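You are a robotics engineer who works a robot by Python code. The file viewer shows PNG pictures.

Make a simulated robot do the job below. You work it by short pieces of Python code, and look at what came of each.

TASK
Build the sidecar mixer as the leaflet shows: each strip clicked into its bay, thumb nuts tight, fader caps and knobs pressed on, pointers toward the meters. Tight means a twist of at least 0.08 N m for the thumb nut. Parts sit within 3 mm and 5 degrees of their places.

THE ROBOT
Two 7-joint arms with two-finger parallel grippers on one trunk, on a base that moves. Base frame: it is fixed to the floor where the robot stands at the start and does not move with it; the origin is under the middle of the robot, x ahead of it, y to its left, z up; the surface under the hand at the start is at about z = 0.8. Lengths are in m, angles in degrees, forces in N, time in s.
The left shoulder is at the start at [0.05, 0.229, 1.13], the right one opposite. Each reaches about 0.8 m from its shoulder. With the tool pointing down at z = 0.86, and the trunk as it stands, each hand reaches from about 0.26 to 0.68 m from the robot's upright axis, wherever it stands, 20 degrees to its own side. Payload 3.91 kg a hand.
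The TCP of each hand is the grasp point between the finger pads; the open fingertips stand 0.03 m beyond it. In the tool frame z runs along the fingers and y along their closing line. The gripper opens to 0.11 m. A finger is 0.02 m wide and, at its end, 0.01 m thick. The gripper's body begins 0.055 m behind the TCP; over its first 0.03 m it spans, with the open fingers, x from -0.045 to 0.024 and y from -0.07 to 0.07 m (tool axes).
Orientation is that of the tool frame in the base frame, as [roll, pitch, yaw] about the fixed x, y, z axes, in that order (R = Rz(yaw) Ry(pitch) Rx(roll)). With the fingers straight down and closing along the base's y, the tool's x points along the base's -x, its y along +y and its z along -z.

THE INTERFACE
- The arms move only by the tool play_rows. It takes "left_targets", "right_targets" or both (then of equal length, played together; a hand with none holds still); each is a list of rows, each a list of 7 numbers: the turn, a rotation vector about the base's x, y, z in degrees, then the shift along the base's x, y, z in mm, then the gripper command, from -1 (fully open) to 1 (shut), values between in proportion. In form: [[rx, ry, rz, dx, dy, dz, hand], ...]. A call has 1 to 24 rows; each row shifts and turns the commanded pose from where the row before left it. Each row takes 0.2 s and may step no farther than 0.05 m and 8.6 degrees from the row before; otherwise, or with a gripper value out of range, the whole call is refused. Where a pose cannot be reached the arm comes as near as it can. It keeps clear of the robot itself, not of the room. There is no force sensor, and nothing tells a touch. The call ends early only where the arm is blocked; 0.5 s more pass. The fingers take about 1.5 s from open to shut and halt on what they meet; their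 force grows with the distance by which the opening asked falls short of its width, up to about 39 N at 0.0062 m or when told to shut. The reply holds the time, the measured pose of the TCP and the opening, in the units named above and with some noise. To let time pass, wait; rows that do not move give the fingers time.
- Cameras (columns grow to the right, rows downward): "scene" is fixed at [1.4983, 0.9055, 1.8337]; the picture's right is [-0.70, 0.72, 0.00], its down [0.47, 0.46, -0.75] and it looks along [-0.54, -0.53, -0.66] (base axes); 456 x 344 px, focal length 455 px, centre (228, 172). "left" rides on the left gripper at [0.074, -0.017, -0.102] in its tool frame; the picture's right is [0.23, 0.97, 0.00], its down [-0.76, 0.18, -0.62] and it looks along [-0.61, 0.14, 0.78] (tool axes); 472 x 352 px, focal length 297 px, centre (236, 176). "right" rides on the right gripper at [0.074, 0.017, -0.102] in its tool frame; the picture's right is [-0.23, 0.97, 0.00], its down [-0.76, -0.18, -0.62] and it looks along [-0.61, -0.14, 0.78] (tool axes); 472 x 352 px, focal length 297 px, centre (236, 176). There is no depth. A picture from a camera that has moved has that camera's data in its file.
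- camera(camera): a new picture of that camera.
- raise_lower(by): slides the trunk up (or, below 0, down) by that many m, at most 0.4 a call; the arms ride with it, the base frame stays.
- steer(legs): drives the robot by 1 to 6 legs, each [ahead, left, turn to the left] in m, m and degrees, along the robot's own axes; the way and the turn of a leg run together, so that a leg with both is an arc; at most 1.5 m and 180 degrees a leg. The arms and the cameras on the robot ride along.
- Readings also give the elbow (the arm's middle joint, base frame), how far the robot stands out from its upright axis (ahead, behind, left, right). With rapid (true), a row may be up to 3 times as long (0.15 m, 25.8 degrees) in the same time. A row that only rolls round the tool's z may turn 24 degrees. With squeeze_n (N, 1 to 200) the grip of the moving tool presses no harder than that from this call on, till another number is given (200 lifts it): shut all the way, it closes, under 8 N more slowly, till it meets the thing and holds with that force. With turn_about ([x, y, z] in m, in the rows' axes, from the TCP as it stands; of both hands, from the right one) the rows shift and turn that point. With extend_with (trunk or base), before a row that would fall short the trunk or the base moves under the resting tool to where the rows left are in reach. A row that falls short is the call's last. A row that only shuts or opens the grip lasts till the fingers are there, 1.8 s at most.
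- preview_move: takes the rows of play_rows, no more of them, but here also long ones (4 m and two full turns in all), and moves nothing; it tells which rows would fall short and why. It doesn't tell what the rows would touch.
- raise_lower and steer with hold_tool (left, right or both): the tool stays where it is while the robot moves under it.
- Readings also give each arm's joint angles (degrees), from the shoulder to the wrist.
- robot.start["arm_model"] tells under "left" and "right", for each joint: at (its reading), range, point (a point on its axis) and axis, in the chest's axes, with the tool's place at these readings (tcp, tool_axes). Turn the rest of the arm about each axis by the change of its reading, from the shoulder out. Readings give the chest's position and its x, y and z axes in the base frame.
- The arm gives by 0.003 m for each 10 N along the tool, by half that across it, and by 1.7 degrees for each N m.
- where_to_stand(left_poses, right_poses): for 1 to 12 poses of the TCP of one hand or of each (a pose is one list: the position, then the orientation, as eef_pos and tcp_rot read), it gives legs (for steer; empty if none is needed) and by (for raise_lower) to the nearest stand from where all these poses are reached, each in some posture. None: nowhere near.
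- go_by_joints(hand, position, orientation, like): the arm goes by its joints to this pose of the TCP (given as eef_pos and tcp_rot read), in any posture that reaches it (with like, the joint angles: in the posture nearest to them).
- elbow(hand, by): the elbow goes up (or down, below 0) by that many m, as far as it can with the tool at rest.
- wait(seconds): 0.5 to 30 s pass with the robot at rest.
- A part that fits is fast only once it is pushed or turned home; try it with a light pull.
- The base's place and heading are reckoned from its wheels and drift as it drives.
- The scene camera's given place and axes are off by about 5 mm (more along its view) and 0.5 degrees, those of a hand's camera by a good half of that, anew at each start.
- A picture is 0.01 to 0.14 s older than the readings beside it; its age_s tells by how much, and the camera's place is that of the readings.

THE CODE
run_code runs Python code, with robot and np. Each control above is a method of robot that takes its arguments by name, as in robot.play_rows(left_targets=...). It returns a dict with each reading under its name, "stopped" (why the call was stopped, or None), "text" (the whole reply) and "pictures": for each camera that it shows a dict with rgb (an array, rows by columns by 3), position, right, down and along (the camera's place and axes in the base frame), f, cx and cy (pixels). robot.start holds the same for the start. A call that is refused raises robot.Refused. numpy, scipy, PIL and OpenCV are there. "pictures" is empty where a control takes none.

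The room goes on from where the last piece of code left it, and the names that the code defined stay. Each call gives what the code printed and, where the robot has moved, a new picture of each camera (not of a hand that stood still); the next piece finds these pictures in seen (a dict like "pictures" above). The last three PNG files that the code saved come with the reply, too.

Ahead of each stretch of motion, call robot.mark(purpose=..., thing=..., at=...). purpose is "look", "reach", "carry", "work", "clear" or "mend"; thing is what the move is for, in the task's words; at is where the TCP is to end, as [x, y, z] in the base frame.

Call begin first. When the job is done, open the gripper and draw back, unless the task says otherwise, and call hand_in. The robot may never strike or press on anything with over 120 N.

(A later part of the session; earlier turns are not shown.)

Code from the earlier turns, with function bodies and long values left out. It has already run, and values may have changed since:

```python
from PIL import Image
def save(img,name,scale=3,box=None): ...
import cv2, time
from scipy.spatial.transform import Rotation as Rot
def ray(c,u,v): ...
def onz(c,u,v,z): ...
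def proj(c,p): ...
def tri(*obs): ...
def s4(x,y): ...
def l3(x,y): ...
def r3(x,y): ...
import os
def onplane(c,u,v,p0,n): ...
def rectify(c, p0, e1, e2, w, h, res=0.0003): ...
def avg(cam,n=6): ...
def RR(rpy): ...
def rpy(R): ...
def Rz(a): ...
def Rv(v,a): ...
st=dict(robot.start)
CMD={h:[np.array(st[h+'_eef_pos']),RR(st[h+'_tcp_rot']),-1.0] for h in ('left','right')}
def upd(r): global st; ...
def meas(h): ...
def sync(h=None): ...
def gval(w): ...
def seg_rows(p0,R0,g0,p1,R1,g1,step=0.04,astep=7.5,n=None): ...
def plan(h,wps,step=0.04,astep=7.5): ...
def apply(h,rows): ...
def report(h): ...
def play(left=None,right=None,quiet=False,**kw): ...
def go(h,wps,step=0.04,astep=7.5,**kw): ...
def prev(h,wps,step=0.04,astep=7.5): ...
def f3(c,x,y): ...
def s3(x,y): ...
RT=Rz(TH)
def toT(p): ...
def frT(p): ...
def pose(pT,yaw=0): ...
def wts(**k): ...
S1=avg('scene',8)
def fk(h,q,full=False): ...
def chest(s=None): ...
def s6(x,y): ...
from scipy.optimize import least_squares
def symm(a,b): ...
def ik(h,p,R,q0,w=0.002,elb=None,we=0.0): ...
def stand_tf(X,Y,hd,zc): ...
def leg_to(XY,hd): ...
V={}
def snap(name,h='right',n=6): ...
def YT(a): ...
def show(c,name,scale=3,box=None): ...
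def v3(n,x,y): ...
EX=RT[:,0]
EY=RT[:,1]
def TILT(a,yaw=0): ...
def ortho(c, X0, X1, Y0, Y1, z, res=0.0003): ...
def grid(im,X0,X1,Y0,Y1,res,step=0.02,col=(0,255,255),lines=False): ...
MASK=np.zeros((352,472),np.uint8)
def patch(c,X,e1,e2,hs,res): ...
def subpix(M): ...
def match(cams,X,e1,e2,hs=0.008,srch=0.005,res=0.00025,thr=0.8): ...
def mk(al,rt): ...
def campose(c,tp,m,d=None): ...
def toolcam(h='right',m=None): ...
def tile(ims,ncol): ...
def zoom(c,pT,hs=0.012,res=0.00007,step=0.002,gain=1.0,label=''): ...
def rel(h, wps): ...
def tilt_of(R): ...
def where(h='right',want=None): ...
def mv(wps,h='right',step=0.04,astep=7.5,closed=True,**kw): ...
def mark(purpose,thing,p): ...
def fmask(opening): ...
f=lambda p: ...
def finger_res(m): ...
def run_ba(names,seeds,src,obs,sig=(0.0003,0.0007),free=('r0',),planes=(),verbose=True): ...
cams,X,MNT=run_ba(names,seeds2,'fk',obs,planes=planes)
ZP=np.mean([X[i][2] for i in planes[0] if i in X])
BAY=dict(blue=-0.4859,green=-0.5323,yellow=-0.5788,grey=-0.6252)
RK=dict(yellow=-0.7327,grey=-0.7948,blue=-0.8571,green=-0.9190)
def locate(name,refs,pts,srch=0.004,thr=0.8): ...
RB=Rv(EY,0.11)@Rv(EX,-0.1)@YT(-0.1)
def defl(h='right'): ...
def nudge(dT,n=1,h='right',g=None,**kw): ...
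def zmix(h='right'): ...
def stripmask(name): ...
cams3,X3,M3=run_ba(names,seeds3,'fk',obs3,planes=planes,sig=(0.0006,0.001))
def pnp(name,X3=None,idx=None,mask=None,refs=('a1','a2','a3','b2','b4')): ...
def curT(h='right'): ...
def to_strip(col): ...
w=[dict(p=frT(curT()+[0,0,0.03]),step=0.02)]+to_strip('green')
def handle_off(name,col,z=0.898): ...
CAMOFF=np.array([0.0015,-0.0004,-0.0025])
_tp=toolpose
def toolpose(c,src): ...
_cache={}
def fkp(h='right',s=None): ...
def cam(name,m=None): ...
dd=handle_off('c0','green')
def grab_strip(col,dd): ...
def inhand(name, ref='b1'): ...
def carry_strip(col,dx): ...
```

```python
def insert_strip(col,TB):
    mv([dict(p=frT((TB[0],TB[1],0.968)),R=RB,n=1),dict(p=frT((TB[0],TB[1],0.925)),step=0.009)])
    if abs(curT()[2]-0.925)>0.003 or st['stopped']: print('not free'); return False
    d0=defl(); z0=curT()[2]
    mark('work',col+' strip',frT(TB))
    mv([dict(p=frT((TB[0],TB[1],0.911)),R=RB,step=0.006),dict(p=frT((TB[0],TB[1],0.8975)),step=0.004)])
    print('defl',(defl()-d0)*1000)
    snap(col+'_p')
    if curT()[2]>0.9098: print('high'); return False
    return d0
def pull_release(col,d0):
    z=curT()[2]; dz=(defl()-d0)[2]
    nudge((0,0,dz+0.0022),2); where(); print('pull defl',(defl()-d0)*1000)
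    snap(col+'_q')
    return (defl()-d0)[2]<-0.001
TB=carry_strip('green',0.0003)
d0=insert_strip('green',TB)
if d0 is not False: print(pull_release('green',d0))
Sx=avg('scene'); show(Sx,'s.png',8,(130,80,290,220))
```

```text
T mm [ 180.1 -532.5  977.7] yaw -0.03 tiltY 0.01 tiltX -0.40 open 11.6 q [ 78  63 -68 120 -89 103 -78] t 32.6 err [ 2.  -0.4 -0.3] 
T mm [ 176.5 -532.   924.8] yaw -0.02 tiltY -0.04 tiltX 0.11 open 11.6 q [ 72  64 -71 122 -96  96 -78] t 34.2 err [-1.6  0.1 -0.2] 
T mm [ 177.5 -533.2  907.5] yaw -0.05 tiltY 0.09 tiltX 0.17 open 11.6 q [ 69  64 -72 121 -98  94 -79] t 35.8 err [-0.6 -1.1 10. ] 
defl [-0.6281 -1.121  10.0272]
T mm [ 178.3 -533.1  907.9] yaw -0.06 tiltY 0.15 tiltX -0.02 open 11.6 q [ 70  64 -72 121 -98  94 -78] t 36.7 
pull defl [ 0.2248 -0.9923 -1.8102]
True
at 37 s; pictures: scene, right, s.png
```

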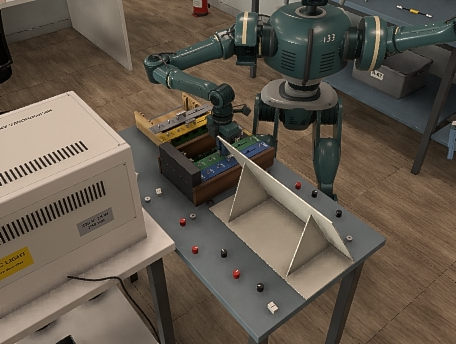

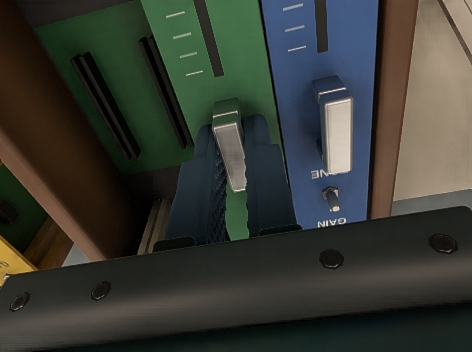

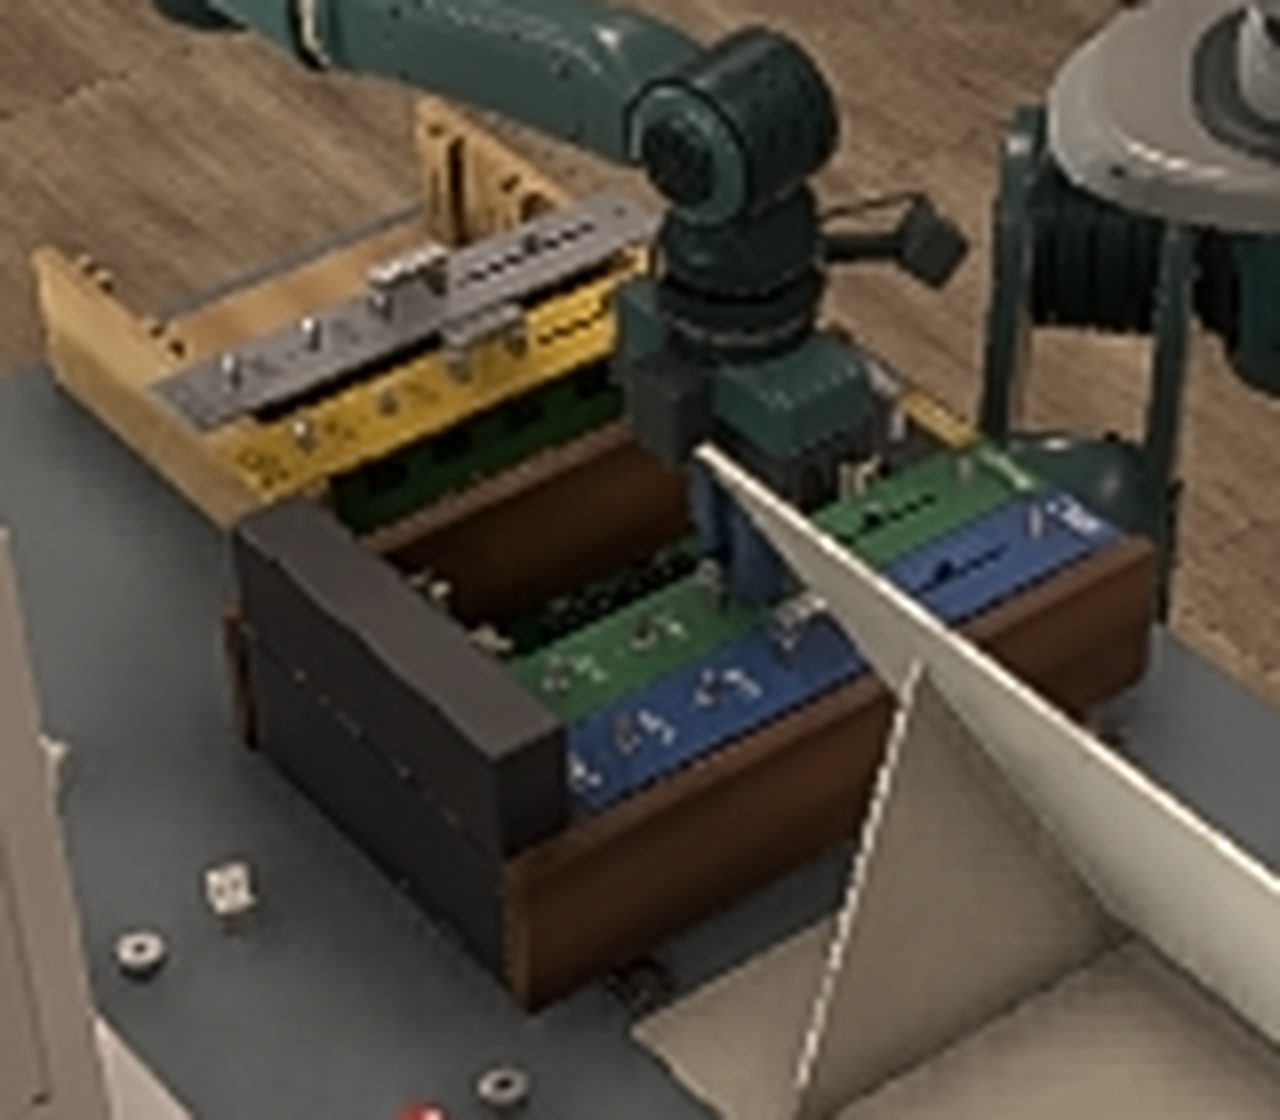

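```python
def release_and_go(col,nxt):
    mark('clear',col+' strip',frT(curT()+[0,0,0.03]))
    mv([dict(g=gval(0.034),n=1)],closed=False)
    mark('reach',nxt+' strip',frT((0.1676,RK[nxt],0.908)))
    mv([dict(p=frT(curT()+[0,0,0.03]),step=0.02)]+to_strip(nxt)); snap(nxt+'_h')
    return handle_off(nxt+'_h',nxt)
dd=release_and_go('green','yellow')
if np.abs(dd).max()<0.0015 and not st['stopped']:
    ih=grab_strip('yellow',dd)
```

```text
T mm [ 177.4 -531.3  911.2] yaw -0.07 tiltY 0.10 tiltX 0.06 open 34.6 q [ 70  64 -72 121 -98  94 -78] t 37.4 
T mm [ 166.7 -734.3  935.9] yaw -0.01 tiltY 0.07 tiltX 0.15 open 34.6 q [  71  112  -74  140  -87   83 -105] t 39.7 err [-0.9 -1.6 -0.6] 
[[0.6, 0.7], [0.52, 0.67], [0.48, 1.0], [0.59, 0.73], [0.62, 0.58]]
T mm [ 167.9 -731.8  906.6] yaw -0.59 tiltY 0.21 tiltX -0.15 open 34.6 q [  67  110  -79  140  -92   78 -103] t 40.6 err [ 0.2  0.5 -1.2] 
T mm [ 167.7 -732.1  906.6] yaw -0.49 tiltY 0.21 tiltX -0.16 open 11.5 q [  67  110  -79  140  -92   78 -103] t 41.3 
in hand shift (tool x,y mm) [(array([ 0.04, -0.32]), 0.99), (array([-0.12, -0.32]), 0.76)]
at 41 s; pictures: scene, right
```

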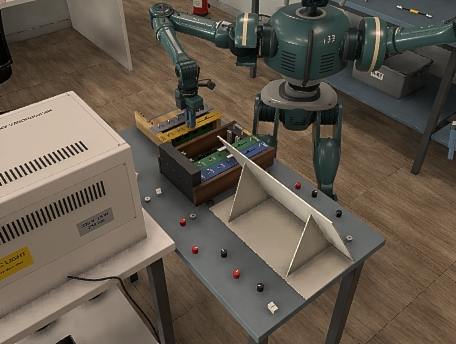

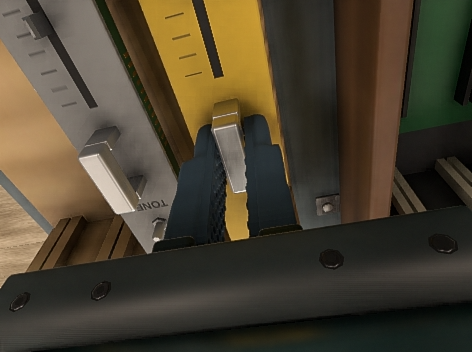

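```python
def insert_strip(col,TB,zs):
    e=curT()-TB
    mv([dict(p=frT((TB[0]+0.4*e[0],TB[1]+0.4*e[1],0.968)),R=RB,n=1),dict(p=frT((TB[0]+0.4*e[0],TB[1]+0.4*e[1],0.925)),step=0.009)])
    if abs(curT()[2]-0.925)>0.003 or st['stopped']: print('not free'); return False
    d0=defl()
    mark('work',col+' strip',frT((TB[0],TB[1],zs)))
    mv([dict(p=frT((TB[0],TB[1],zs+0.004)),R=RB,step=0.006),dict(p=frT((TB[0],TB[1],zs-0.010)),step=0.004)])
    print('defl',(defl()-d0)*1000)
    snap(col+'_p')
    if curT()[2]>zs+0.0018: print('high'); return False
    return d0
zs=curT()[2]
TB=carry_strip('yellow',0.0004)
d0=insert_strip('yellow',TB,zs)
if d0 is not False: print(pull_release('yellow',d0))
```

```text
T mm [ 179.6 -577.7  978.7] yaw 0.02 tiltY -0.20 tiltX -0.03 open 11.4 q [ 72  72 -61 127 -87 103 -81] t 44.1 err [1.4 0.9 0.7] 
T mm [ 178.3 -578.3  924.1] yaw -0.12 tiltY 0.18 tiltX -0.15 open 11.4 q [ 65  73 -65 127 -95  95 -82] t 45.7 err [-0.4 -0.1 -0.9] 
T mm [ 177.8 -578.6  907. ] yaw -0.16 tiltY 0.18 tiltX -0.01 open 11.4 q [ 63  73 -66 127 -97  93 -82] t 47.3 err [-0.4 -0.  10.3] 
defl [-0.4429 -0.0011 10.3379]
T mm [ 177.6 -578.6  907.2] yaw -0.10 tiltY 0.24 tiltX -0.15 open 11.4 q [ 63  73 -66 127 -97  93 -82] t 48.0 
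pull defl [-0.6451 -0.0355 -2.0273]
True
at 48 s; pictures: scene, right
```

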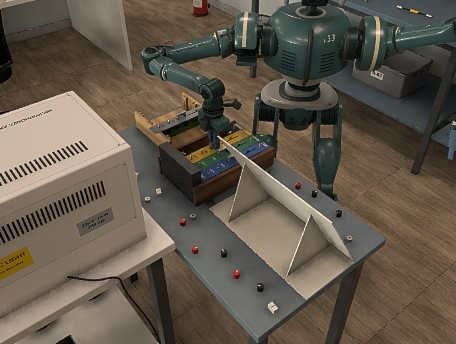

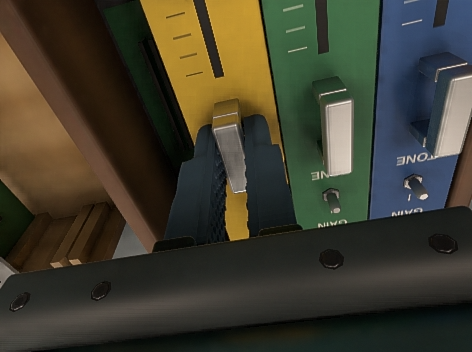

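```python
dd=release_and_go('yellow','grey')
if np.abs(dd).max()<0.0015 and not st['stopped']:
    ih=grab_strip('grey',dd)
```

```text
T mm [ 178.5 -577.2  910.8] yaw -0.11 tiltY 0.21 tiltX -0.15 open 34.4 q [ 63  73 -66 127 -97  94 -82] t 48.8 
T mm [ 166.1 -795.8  936.2] yaw -0.11 tiltY 0.28 tiltX -0.06 open 34.4 q [  68  126  -77  139  -85   78 -120] t 51.3 err [-1.5 -1.  -0.3] 
[[-0.66, 0.02], [-0.75, 0.14], [-0.77, 0.03], [-0.65, 0.02], [-0.84, -0.1]]
T mm [ 166.5 -794.5  907.6] yaw -0.11 tiltY -0.32 tiltX -0.08 open 34.4 q [  66  124  -82  139  -91   72 -118] t 52.6 err [-0.2  0.3 -0.2] 
T mm [ 166.5 -794.5  907.7] yaw -0.09 tiltY -0.39 tiltX -0.08 open 11.4 q [  66  124  -82  139  -91   72 -118] t 53.3 
in hand shift (tool x,y mm) [(array([0.  , 0.07]), 1.0), (array([-0.19, -0.  ]), 0.97)]
at 53 s; pictures: scene, right
```

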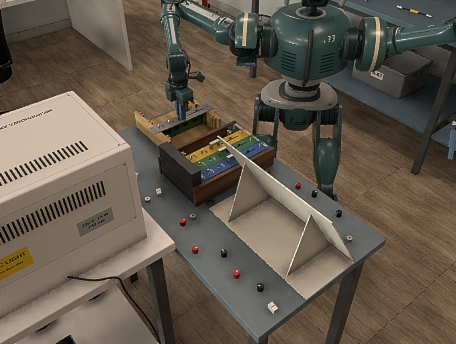

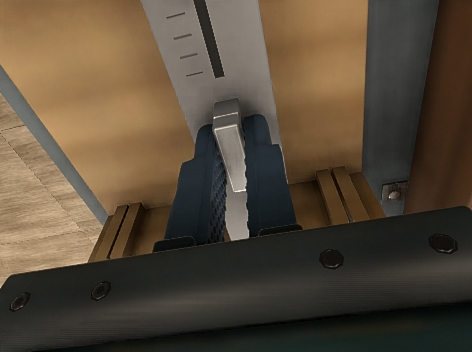

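```python
RB=Rv(EY,-0.35)@Rv(EX,-0.1)@YT(-0.05)
zs=curT()[2]
TB=carry_strip('grey',-0.0001)
d0=insert_strip('grey',TB,zs)
if d0 is not False: print(pull_release('grey',d0))
print(toT(st['right_elbow']))
show(V['grey_q'],'g.png')
```

```text
T mm [ 178.6 -624.7  976.8] yaw -0.14 tiltY -0.34 tiltX -0.18 open 11.3 q [ 59  82 -48 132 -86 101 -86] t 56.2 err [ 0.9  0.3 -1.2] 
T mm [ 169.1 -625.2  946.7] yaw 0.10 tiltY -0.48 tiltX 0.38 open 11.3 q [ 54  84 -50 134 -90  95 -86] t 57.9 err [-9.  -0.3 21.7] 
not free
[ 0.1733 -0.9281  1.1088]
Traceback (most recent call last):
  File "code40", line 8, in <module>
    show(V['grey_q'],'g.png')
         ~^^^^^^^^^^
KeyError: 'grey_q'
at 58 s; pictures: scene, right, left
```

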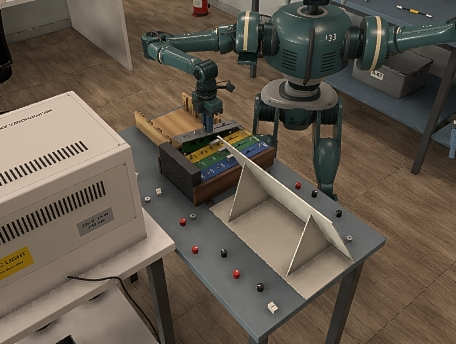

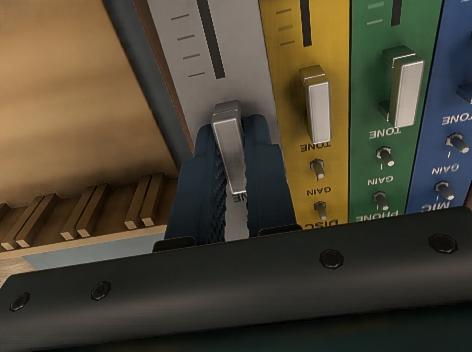

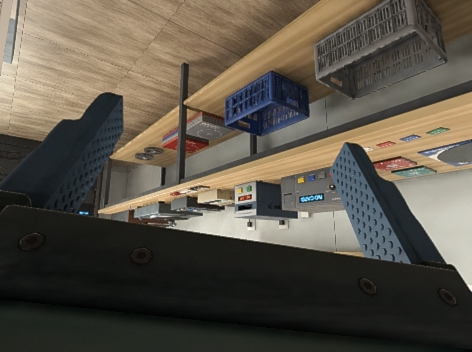

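```python
print(st['text'])
snap('j0'); show(V['j0'],'j0.png'); Sx=avg('scene',8); show(Sx,'s.png',12,(150,100,270,200))
inhand('j0','grey_g')
```

```text
time: 57.9
left_eef_pos: [0.4244, 0.7384, 1.1312]
left_tcp_rot: [169.9, 37.5, -164.8]
left_opening: 0.1101
left_joint angles: [-45.6, 130.5, 45.0, 72.7, 114.0, -52.6, -6.5]
left_elbow: [0.0703, 0.527, 1.263]
right_eef_pos: [0.631, -0.0189, 0.9457]
right_tcp_rot: [179.6, 0.5, 173.2]
right_opening: 0.0113
right_joint angles: [53.8, 83.5, -50.5, 133.5, -90.5, 94.8, -85.9]
right_elbow: [0.5989, -0.3198, 1.1088]
right joints allow a turn about the tool's z of: [250.0, -80.0]
trunk travel left (down, up): [-0.345, 0.158]
robot x, y, heading: [0.1888, 0.0388, 38.8]
stands out: [0.666, 0.295, 0.53, 0.597]
chest position: [0.1838, 0.0397, 1.1265]
chest axes: [[0.7803, 0.6254, 0.0046], [-0.6254, 0.7803, -0.0044], [-0.0064, 0.0006, 1.0]]
in hand shift (tool x,y mm) [(array([-0.53,  0.41]), 1.0), (array([2.77, 0.24]), 0.98)]
at 58 s; pictures: j0.png, s.png
```

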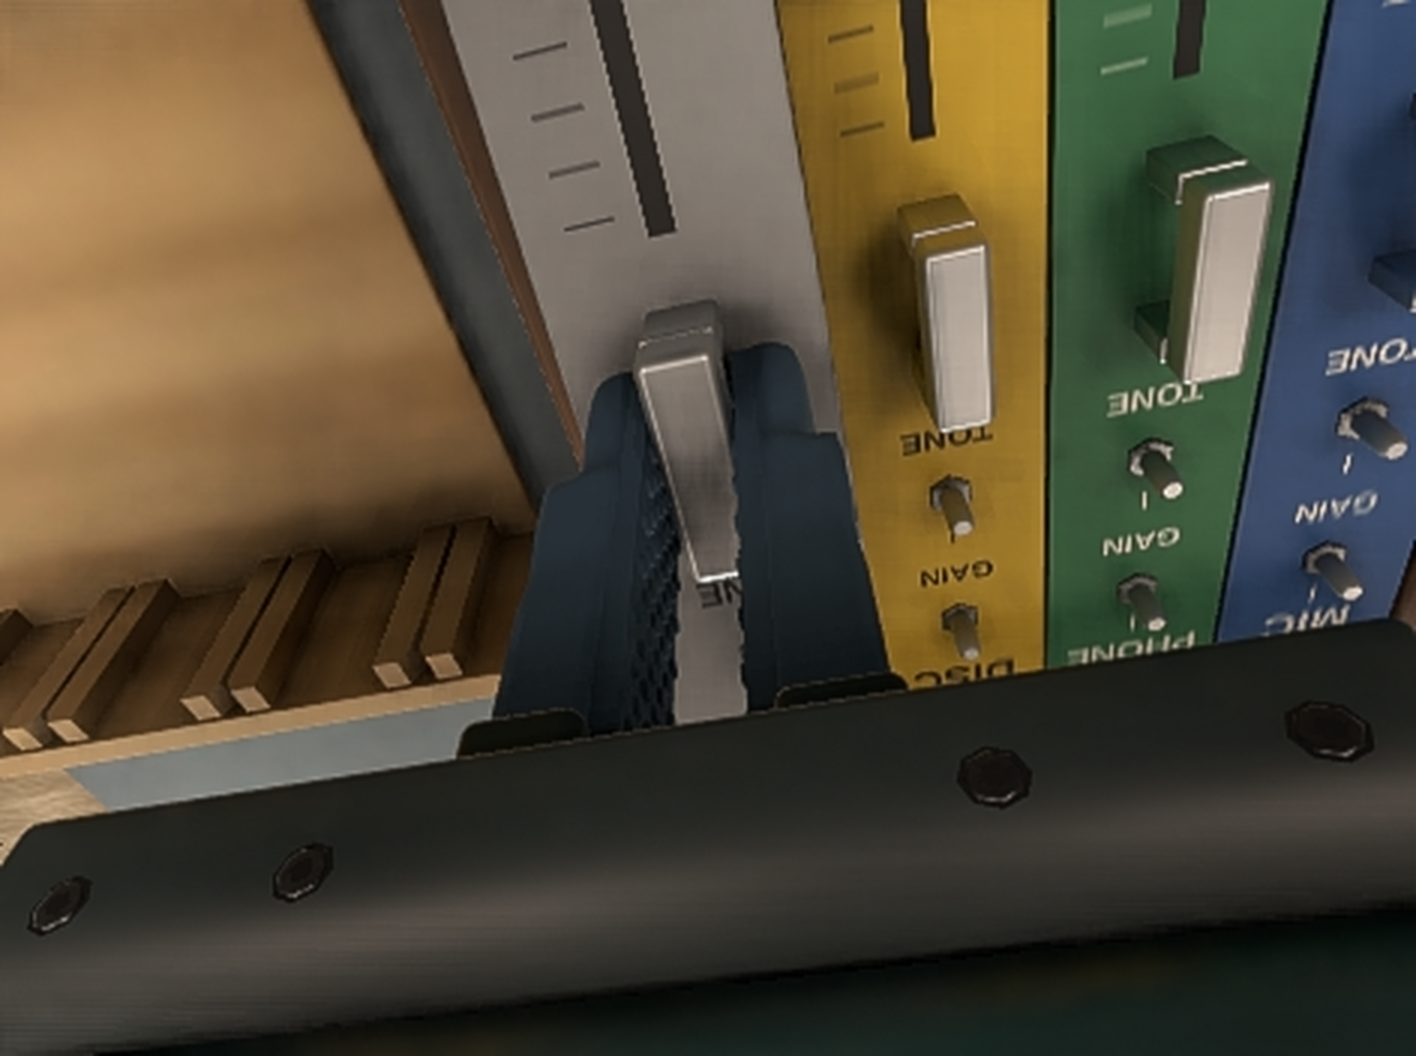

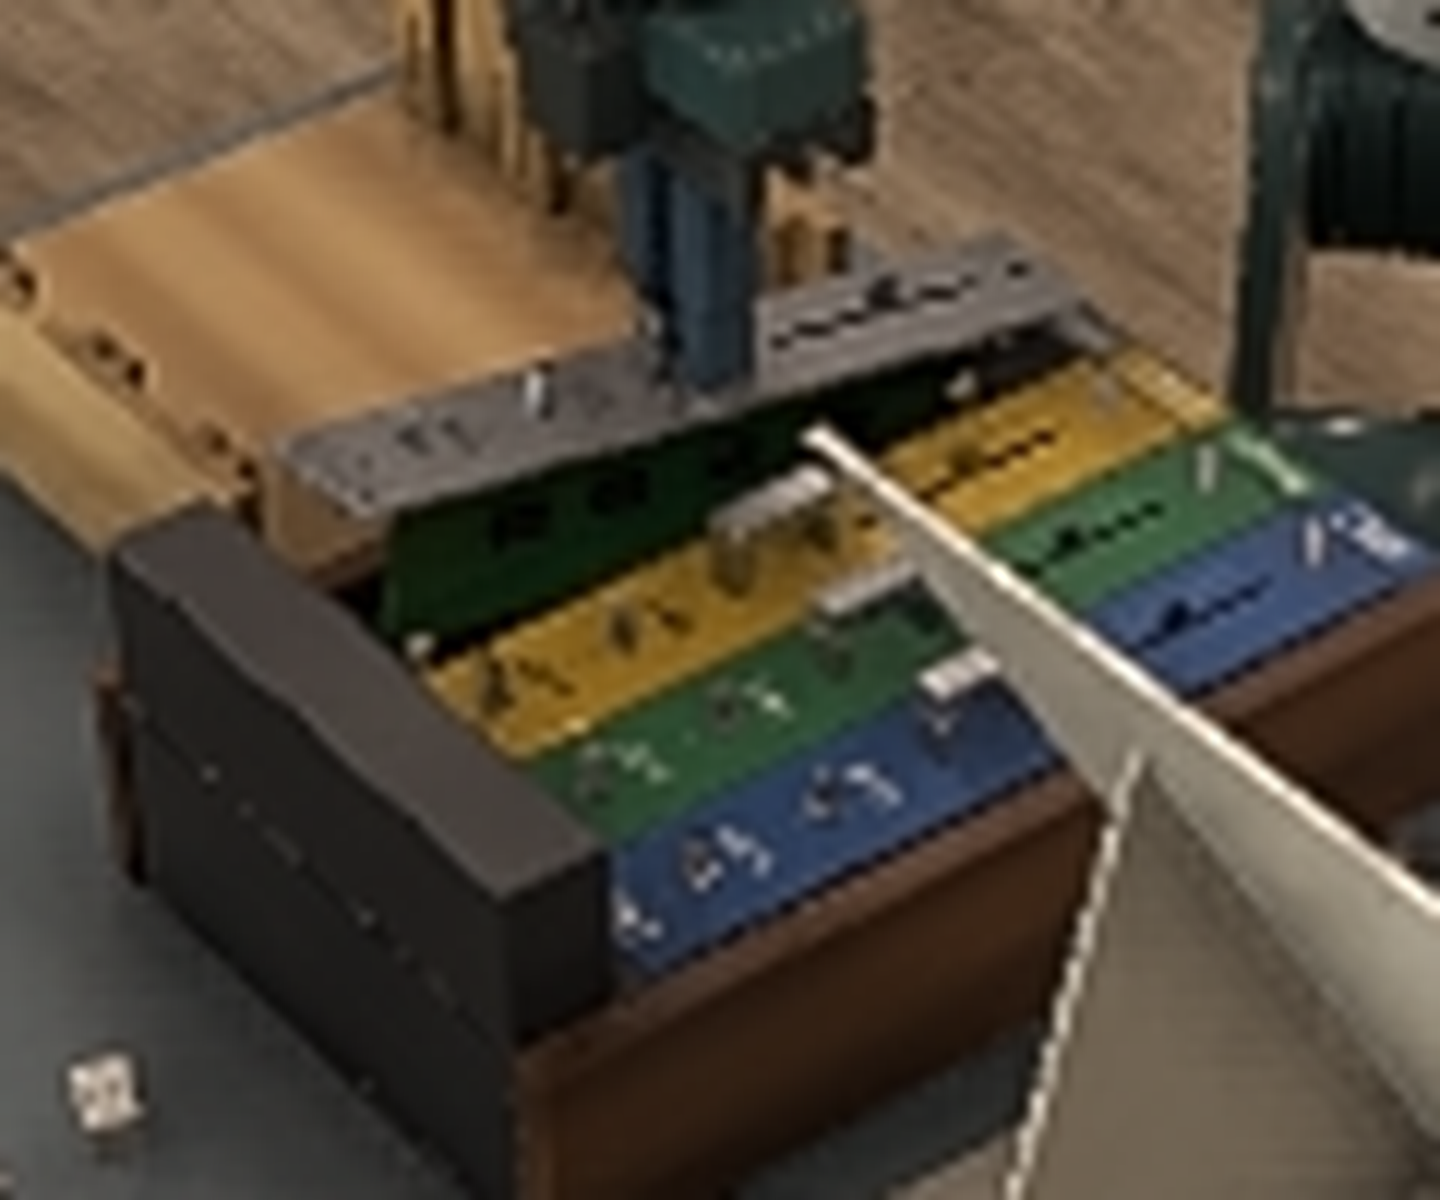

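```python
mark('mend','grey strip',frT((0.174,BAY['grey'],0.99)))
nudge((-0.007,0,0.022),2); where()
nudge((0.002,0,0.045),3); where(); print(st['chest position'],st['chest axes'])
snap('j1'); show(V['j1'],'j1.png'); Sx=avg('scene',8); show(Sx,'s.png',12,(150,90,270,190))
inhand('j1','grey_g')
```

```text
T mm [ 170.  -625.   948.5] yaw -0.01 tiltY -0.03 tiltX 0.27 open 11.3 q [ 54  84 -50 134 -90  96 -85] t 58.7 
T mm [ 174.6 -626.1  992.9] yaw -0.14 tiltY -0.25 tiltX -0.04 open 11.3 q [ 60  82 -45 132 -83 104 -84] t 59.8 
[0.1897, 0.0393, 1.1252] [[0.7803, 0.6254, -0.0001], [-0.6254, 0.7803, 0.0002], [0.0002, -0.0001, 1.0]]
in hand shift (tool x,y mm) [(array([-0.5 ,  0.59]), 0.99), (array([2.83, 0.23]), 0.98)]
at 60 s; pictures: scene, right, left, j1.png, s.png
```

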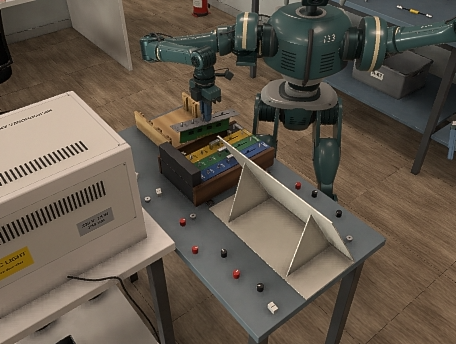

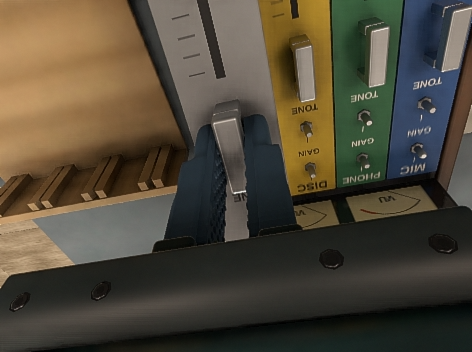

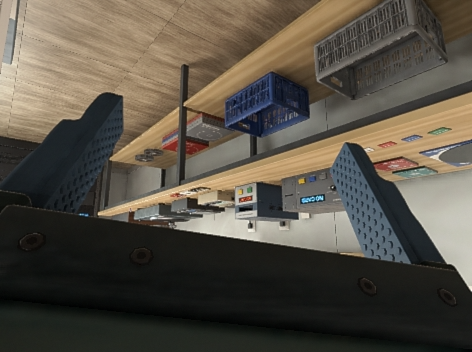

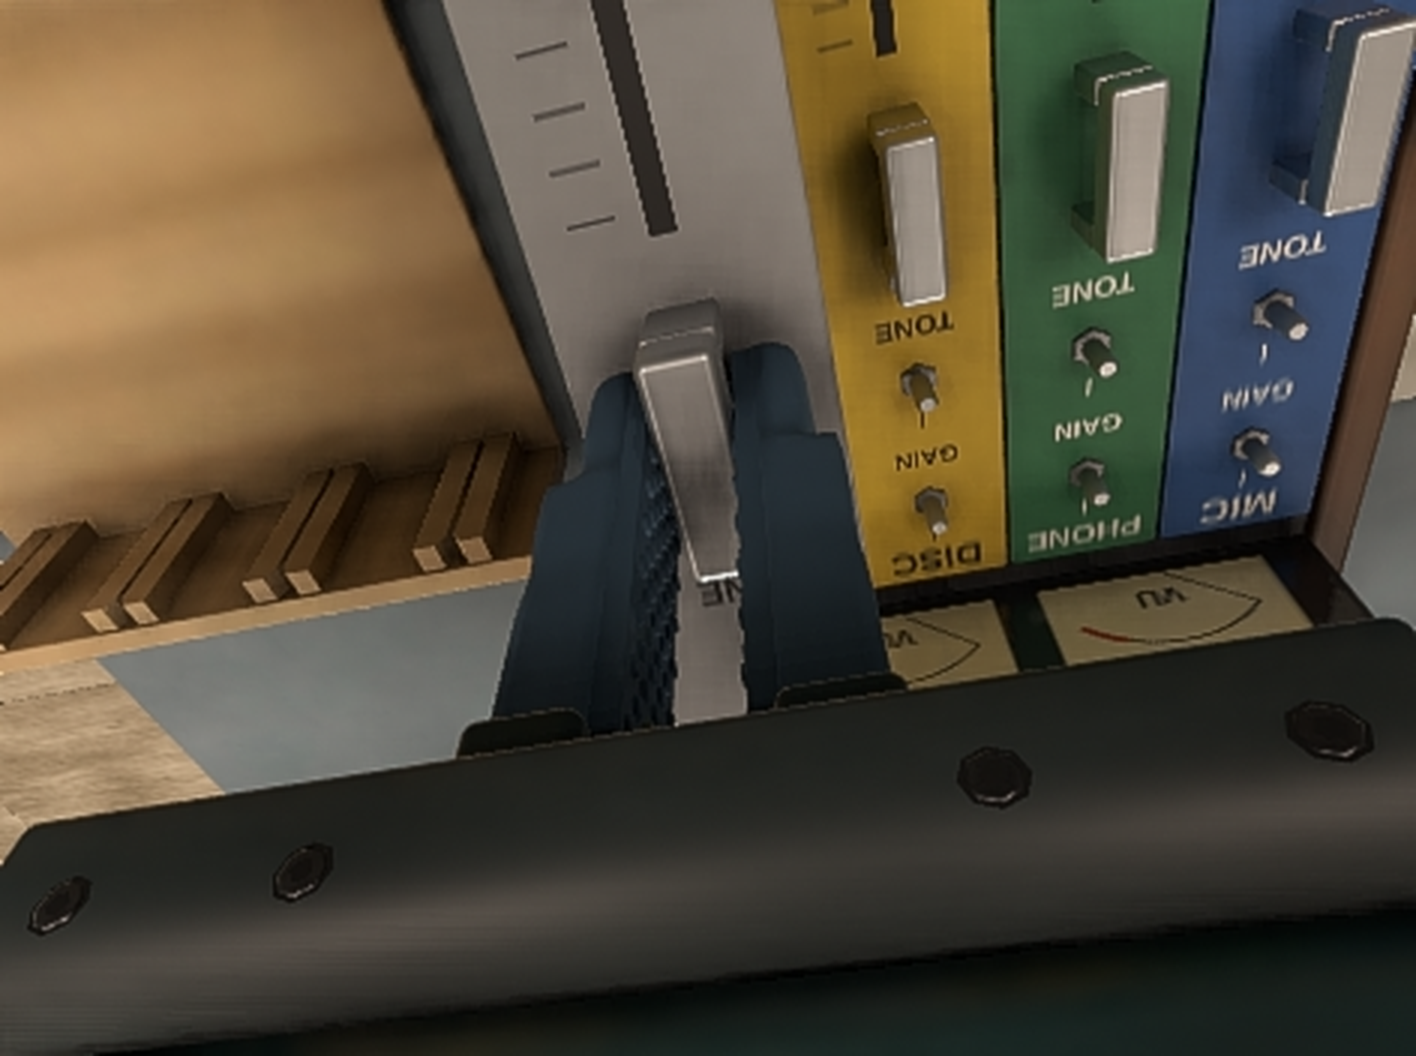

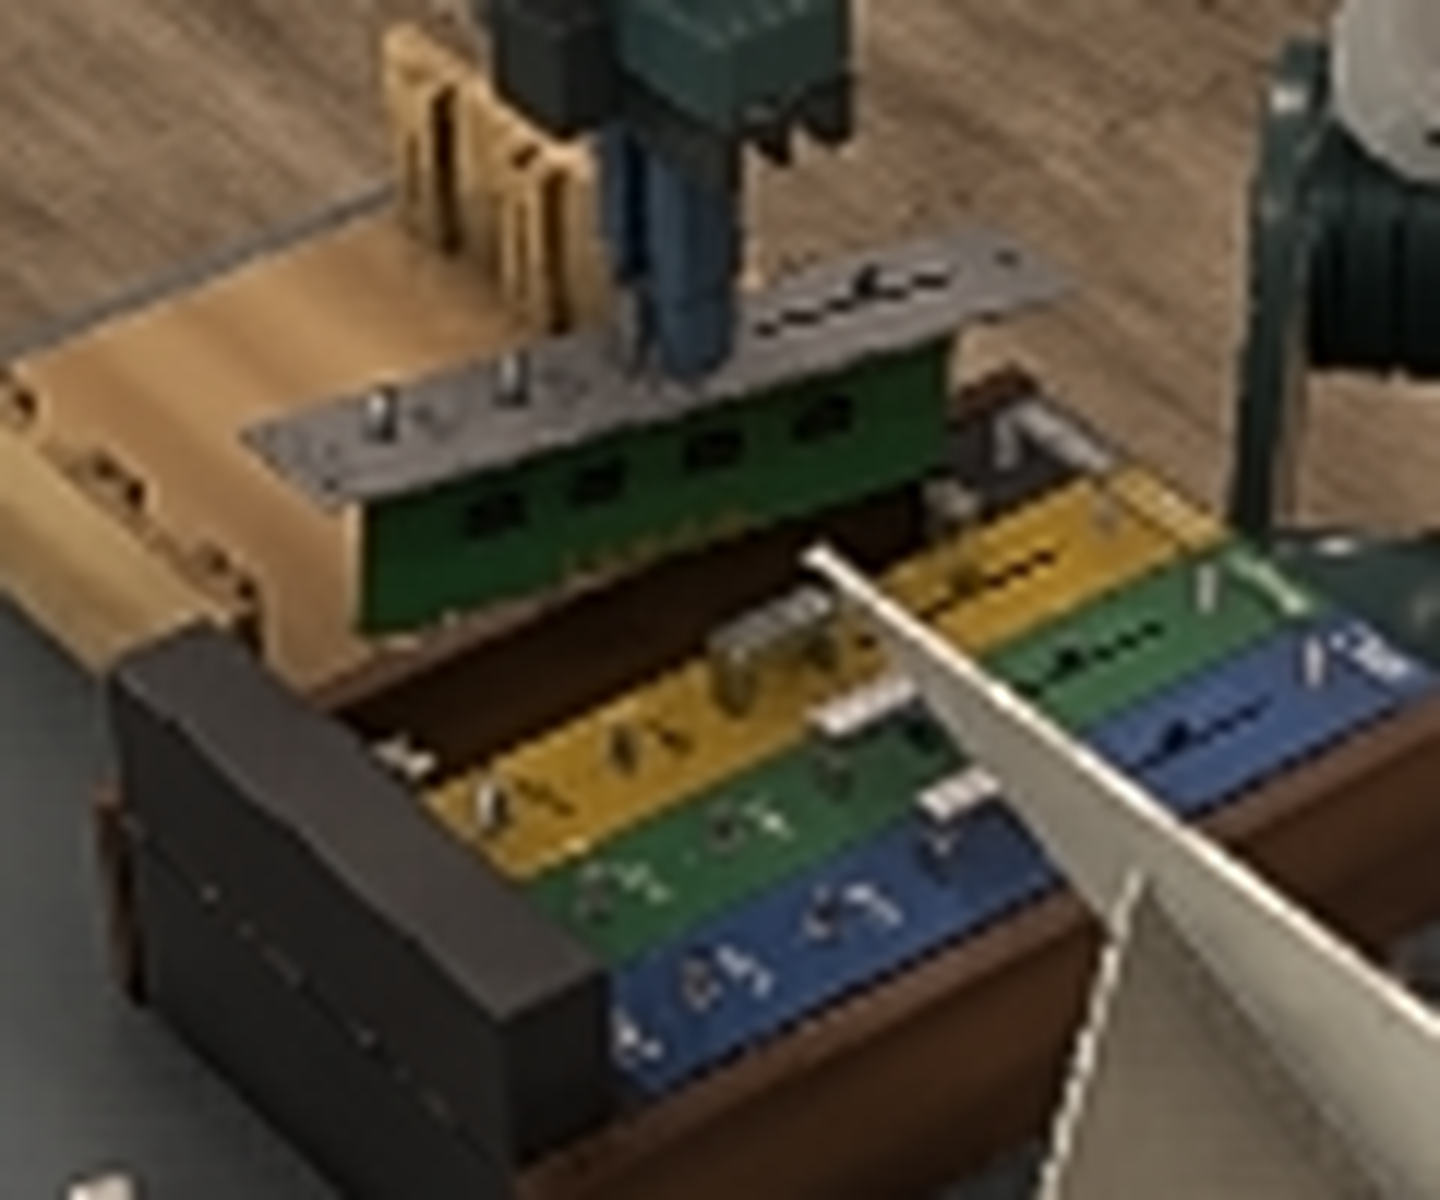

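```python
tc=toolcam()
def vcam(name,x):
    # camera in the strip's own frame (= tool frame at the grasp), strip moved by x in the tool frame
    Rm=Rot.from_rotvec(x[3:]).as_matrix(); c=dict(tc); c['rgb']=V[name]['rgb']; c['mask']=np.zeros_like(MASK)
    c['position']=Rm.T@(tc['position']-x[:3])
    for k in('right','down','along'): c[k]=Rm.T@tc[k]
    return c
c0=vcam('grey_g',np.zeros(6))
def onzt(u,v,z): return onplane(c0,u/3,v/3,np.array([0,0,z]),np.array([0,0,1.]))
zp,zh=0.0336,0.0098
F=[(onzt(527,46,zp),0.0035),(onzt(547,110,zp),0.004),(onzt(566,169,zp),0.004),(onzt(585,223,zp),0.004),(onzt(658,230,zp),0.005),
   (onzt(650,388,zh),0.002),(onzt(705,376,zh),0.002),(onzt(678,382,zh),0.003),(onzt(715,574,zh),0.002)]
ex,ey=np.array([1.,0,0]),np.array([0,1.,0])
x=np.array([0.002,0,0,0,0,0.]); piv=np.array([0,0,0.022])
for sgn in (1,-1):
    Rm=Rv(ey,sgn*9); xx=np.r_[piv-Rm@piv,np.radians(sgn*9)*ey]; print(sgn,np.round(proj(vcam('j1',xx),np.array([f[0] for f in F]))*3).tolist())
Rm=Rv(ey,-9); x=np.r_[piv-Rm@piv,np.radians(-9)*ey]
for it in range(4):
    c1=vcam('j1',x); Ps=[];Us=[]
    for Xf,hs in F:
        T_,_=patch(c0,Xf,ex,ey,hs,0.0001); I_,_=patch(c1,Xf,ex,ey,hs+0.002,0.0001)
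        s=subpix(cv2.matchTemplate(cv2.GaussianBlur(I_.mean(2),(0,0),2),cv2.GaussianBlur(T_.mean(2),(0,0),2),cv2.TM_CCOEFF_NORMED))
        if s and s[1]>0.7:
            d=(s[0]-20)*0.0001; Ps.append(Xf); Us.append(proj(c1,Xf+d[0]*ex+d[1]*ey))
    Ps=np.array(Ps);Us=np.array(Us)
    r=least_squares(lambda x: np.r_[((proj(vcam('j1',x),Ps)-Us)/0.1).ravel(),x[3]/0.005,x[5]/0.005],x,x_scale=0.001,loss='soft_l1'); x=r.x
    print(len(Ps),x[:3]*1000,np.degrees(x[3:]),np.round(r.fun*0.1,2))
cov=np.linalg.inv(r.jac.T@r.jac); print(np.sqrt(np.diag(cov))*[1e3,1e3,1e3,57,57,57])
XH=x
```

```text
1 [[512.0, 51.0], [535.0, 116.0], [557.0, 174.0], [578.0, 227.0], [654.0, 232.0], [653.0, 410.0], [709.0, 398.0], [681.0, 404.0], [717.0, 569.0]]
-1 [[543.0, 53.0], [560.0, 114.0], [576.0, 171.0], [593.0, 225.0], [663.0, 233.0], [648.0, 368.0], [702.0, 356.0], [675.0, 362.0], [712.0, 576.0]]
9 [ 3.5381  0.1185 -0.6769] [-0.1488 -8.2536 -0.0446] [-0.49  0.08 -0.    0.01  0.12  0.01 -0.08 -0.02  0.16 -0.12  0.41 -0.03  0.08 -0.04 -0.09  0.04 -2.53  0.03 -0.05 -0.02]
9 [ 3.5331  0.1417 -0.674 ] [-0.1173 -8.2474 -0.0458] [-0.39  0.06 -0.01  0.01  0.12  0.02 -0.07 -0.02  0.17 -0.11  0.43 -0.02  0.15 -0.05 -0.19  0.05 -2.49  0.03 -0.04 -0.02]
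9 [ 3.5327  0.148  -0.6749] [-0.1107 -8.2455 -0.0472] [-0.39  0.06 -0.01  0.01  0.12  0.02 -0.07 -0.02  0.17 -0.11  0.44 -0.02  0.16 -0.05 -0.22  0.05 -2.48  0.03 -0.04 -0.02]
9 [ 3.5325  0.1488 -0.6747] [-0.1096 -8.2454 -0.0472] [-0.39  0.06 -0.01  0.01  0.12  0.02 -0.07 -0.02  0.17 -0.11  0.44 -0.02  0.16 -0.05 -0.23  0.05 -2.48  0.03 -0.04 -0.02]
[0.0856 0.1136 0.1394 0.1983 0.1069 0.1572]
at 60 s; pictures: none, as the robot has not moved
```

```python
RH=Rot.from_rotvec(XH[3:]).as_matrix(); RS=Rv(EY,-0.39)@Rv(EX,-0.08)@YT(-0.05)
def tool_for(pT):
    R=RS@RH.T; return dict(p=frT(pT)-R@XH[:3],R=R)
def strip_now():
    p,R=fkp(); Rs=R@RH; e=Rot.from_matrix(RT.T@Rs@RS.T@RT).as_rotvec(degrees=True); q=toT(p+R@XH[:3])
    print('strip frame',np.round(q*1000,1),'rot',np.round(e,2),'card foot',np.round(toT(p+R@XH[:3]+Rs@RS.T@[0,0,-0.093])*1000,1)); return q
strip_now()
w=tool_for((0.1774,-0.6251,0.982)); w['n']=3
w2=tool_for((0.1774,-0.6251,0.971)); w2['n']=2
mv([w,w2]); strip_now()
snap('j2'); Sx=avg('scene',10)
# scene camera correction from mapped points
def sc_adj(d):
    c=dict(Sx); Rm=Rot.from_rotvec(d[3:]).as_matrix(); c['position']=Sx['position']+d[:3]
    for k in('right','down','along'): c[k]=Rm@Sx[k]
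    return c
def overlay(c,polys,box,scale,name):
    im=np.array(Image.fromarray(c['rgb']).crop(box).resize(((box[2]-box[0])*scale,(box[3]-box[1])*scale),Image.BICUBIC))
    for pl,col in polys:
        uv=(proj(c,np.array(pl))-box[:2])*scale
        cv2.polylines(im,[np.round(uv*16).astype(np.int32)],True,col,1,cv2.LINE_AA,4)
    save(im,name,1)
def strip_poly(Y,z=0.8741): return [frT((x,Y+y,z)) for x,y in((0.047,-0.023),(0.047,0.023),(0.3105,0.023),(0.3105,-0.023))]
p,R=fkp(); q=toT(p+R@XH[:3]); dq=q-[0.1778,-0.6251,0.9077]
pl=[(strip_poly(BAY[k]),(255,0,255)) for k in('blue','green','yellow')]+[([x+RT@dq for x in strip_poly(BAY['grey'])],(0,255,255))]
overlay(Sx,pl,(150,95,270,195),12,'s.png')
```

```text
strip frame [ 171.  -626.   993.6] rot [ 0.14 -8.1  -0.03] card foot [ 184.1 -625.7  901.5]
T mm [ 179.2 -624.4  969.5] yaw -0.06 tiltY 7.73 tiltX -0.01 open 11.3 q [ 56  82 -47 127 -80 100 -90] t 61.0 err [-1.6  0.9 -0.3] 
strip frame [ 175.8 -624.2  970.7] rot [ 0.17 -0.13  0.03] card foot [ 176.  -623.9  877.7]
at 61 s; pictures: scene, right, s.png
```

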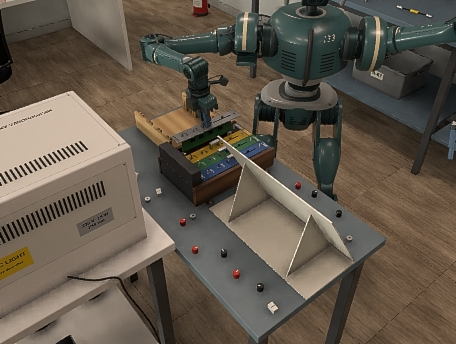

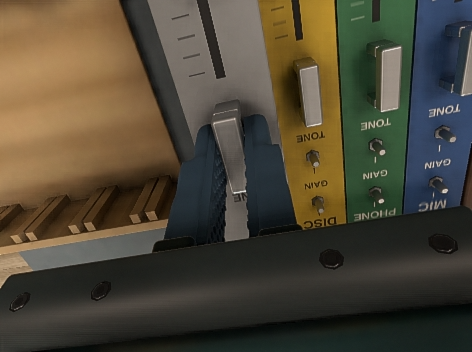

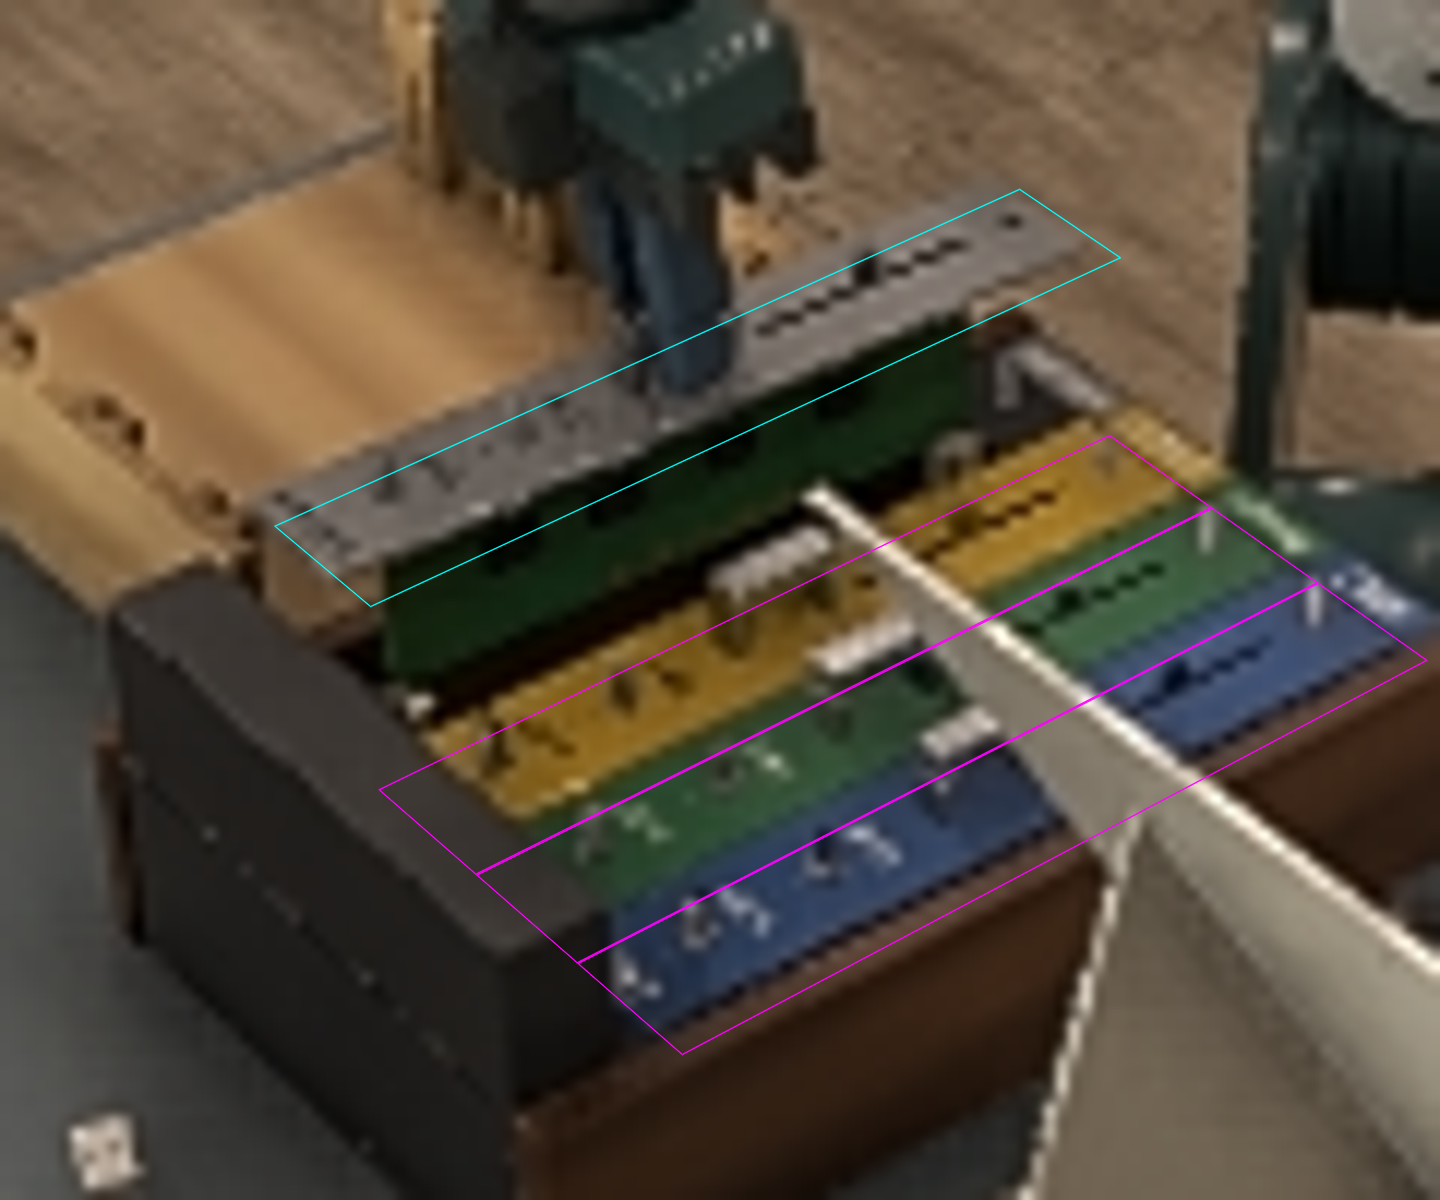

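```python
def shifted(c,col):
    # a rack picture, as if the strip had stood in its bay
    o=dict(c); a=frT((0.1676,RK[col],ZP)); b=frT((0.1785,BAY[col],ZP)); Rm=Rz(0.15)
    o['position']=b+Rm@(c['position']-a)
    for k in('right','down','along'): o[k]=Rm@c[k]
    return o
SF=[(-0.031,-0.003,ZP,0.006),(-0.047,-0.010,ZP,0.006),(-0.068,-0.010,ZP,0.006),(-0.092,-0.010,ZP,0.006),(-0.101,0,ZP,0.006),(0.040,0,ZP,0.007),(0.0825,0,ZP,0.007),(0.124,0,ZP,0.007),(-0.017,0,0.8978,0.005),(0.017,0,0.8978,0.005)]
def loc_case(name,cols=('blue','green','yellow','grey'),srch=0.003,verbose=True,prior=0.001,d0=None,thr=0.85):
    c0=V[name]; tp=toolpose(c0,'est'); d=np.zeros(6) if d0 is None else d0
    msk=c0.get('mask',fmask(c0['st']['right_opening']))
    for it in range(2):
        c=campose(c0,tp,MNT,d); c['mask']=msk; Ps=[];Us=[]
        for col in cols:
            for (dx,dy,z,hs) in SF:
                Xp=frT((0.1785+dx,BAY[col]+dy,z))
                if (Xp-c['position'])@c['along']<0.03 or patch(c,Xp,EX,EY,hs,0.001)[1].max()>0: continue
                for rf in ('a4','a3','a5','a2'):
                    cr=shifted(cams3[rf],col); T_,m_=patch(cr,Xp,EX,EY,hs,0.00025)
                    if m_.max()>0: continue
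                    k=int(round(srch/0.00025)); I_,_=patch(c,Xp,EX,EY,hs+k*0.00025,0.00025)
                    s=subpix(cv2.matchTemplate(cv2.GaussianBlur(I_,(0,0),2),cv2.GaussianBlur(T_,(0,0),2),cv2.TM_CCOEFF_NORMED))
                    if s and s[1]>thr:
                        e=(s[0]-k)*0.00025; Ps.append(Xp); Us.append(proj(c,Xp+e[0]*EX+e[1]*EY)); break
        if len(Ps)<3: print('too few',len(Ps)); return campose(c0,tp,MNT,d)
        Ps=np.array(Ps);Us=np.array(Us)
        r=least_squares(lambda d: np.r_[((proj(campose(c0,tp,MNT,d),Ps)-Us)/0.3).ravel(),d/np.r_[prior,prior,0.0005,0.001,0.001,max(0.001,prior*2)]],d,loss='soft_l1',x_scale=0.001); d=r.x; srch=0.0015
    if verbose: print(name,len(Ps),'T',np.round(toT(tp[0]+d[:3])*1000,1),'d',np.round(RT.T@d[:3]*1000,1),np.round(np.degrees(RT.T@d[3:]),2),'res px',round(np.median(np.abs(r.fun[:-6]))*0.3,2))
    o=campose(c0,tp,MNT,d); o['d']=d; return o
for k in ('j1','j2'):
    V[k]['mask']=stripmask(k); cj=loc_case(k,('blue','green','yellow'))
V['yellow_q']['mask']=stripmask('yellow_q'); loc_case('yellow_q',('blue','green'))
V['green_q']['mask']=stripmask('green_q'); loc_case('green_q',('blue',)); loc_case('b7',('blue',));
```

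```text
j1 10 T [ 174.6 -625.8  993.8] d [0.1 0.3 0.9] [0.05 0.03 0.42] res px 0.16
j2 12 T [ 180.  -624.1  970.1] d [0.8 0.2 0.5] [0.04 0.02 0.43] res px 0.27
yellow_q 6 T [ 177.4 -578.1  907.5] d [-0.2  0.6  0.3] [ 0.06  0.03 -0.02] res px 0.39
green_q 3 T [ 177.8 -531.7  908.3] d [-0.5  1.3  0.4] [ 0.02  0.   -0.03] res px 0.27
b7 5 T [ 178.5 -484.2  910. ] d [-0.3  0.8 -0.9] [0.02 0.01 0.02] res px 0.17
at 61 s; pictures: none, as the robot has not moved
```

```python
def shift2(a,b,box,s=4):
    x0,y0,x1,y1=box; up=lambda im: cv2.resize(im.astype(np.float32).mean(2),None,fx=4,fy=4,interpolation=cv2.INTER_CUBIC)
    r=subpix(cv2.matchTemplate(up(b[y0-s:y1+s,x0-s:x1+s]),up(a[y0:y1,x0:x1]),cv2.TM_CCOEFF_NORMED))
    return None if r is None else (np.round(r[0]/4-s,2),round(r[1],2))
for nm,box in dict(corner=(370,230,392,252),corner2=(248,325,270,338),cap=(264,298,282,316),casec=(188,196,206,210),leaf=(340,250,358,266),rack=(130,118,142,134),nut=(141,192,155,206),mach=(160,230,180,252)).items(): print(nm,shift2(S1['rgb'],Sx['rgb'],box))
fs=sorted(os.listdir('pics')); print(len(fs),[f for f in fs if 'left' in f][-12:])
box=(0.12,0.33,-0.66,-0.45)
save(np.hstack([grid(ortho(cam(k),*box,ZP,0.0003),*box,0.0003,0.01) for k in('j1','j2')]),'g.png',1)
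```

```text
corner (array([-0.1 , -0.03]), 0.89)
corner2 (array([0.  , 0.01]), 1.0)
cap (array([ 0., -0.]), 1.0)
casec (array([0.01, 0.  ]), 1.0)
leaf (array([-0.  , -0.02]), 1.0)
rack (array([ 0.06, -0.1 ]), 0.88)
nut (array([ 0.02, -0.  ]), 1.0)
mach (array([0.  , 0.01]), 1.0)
708 ['261_left.json', '261_left.png', '282_left.json', '282_left.png', '303_left.json', '303_left.png', '308_left.json', '308_left.png', '341_left.json', '341_left.png', '360_left.json', '360_left.png']
at 61 s; pictures: g.png
```

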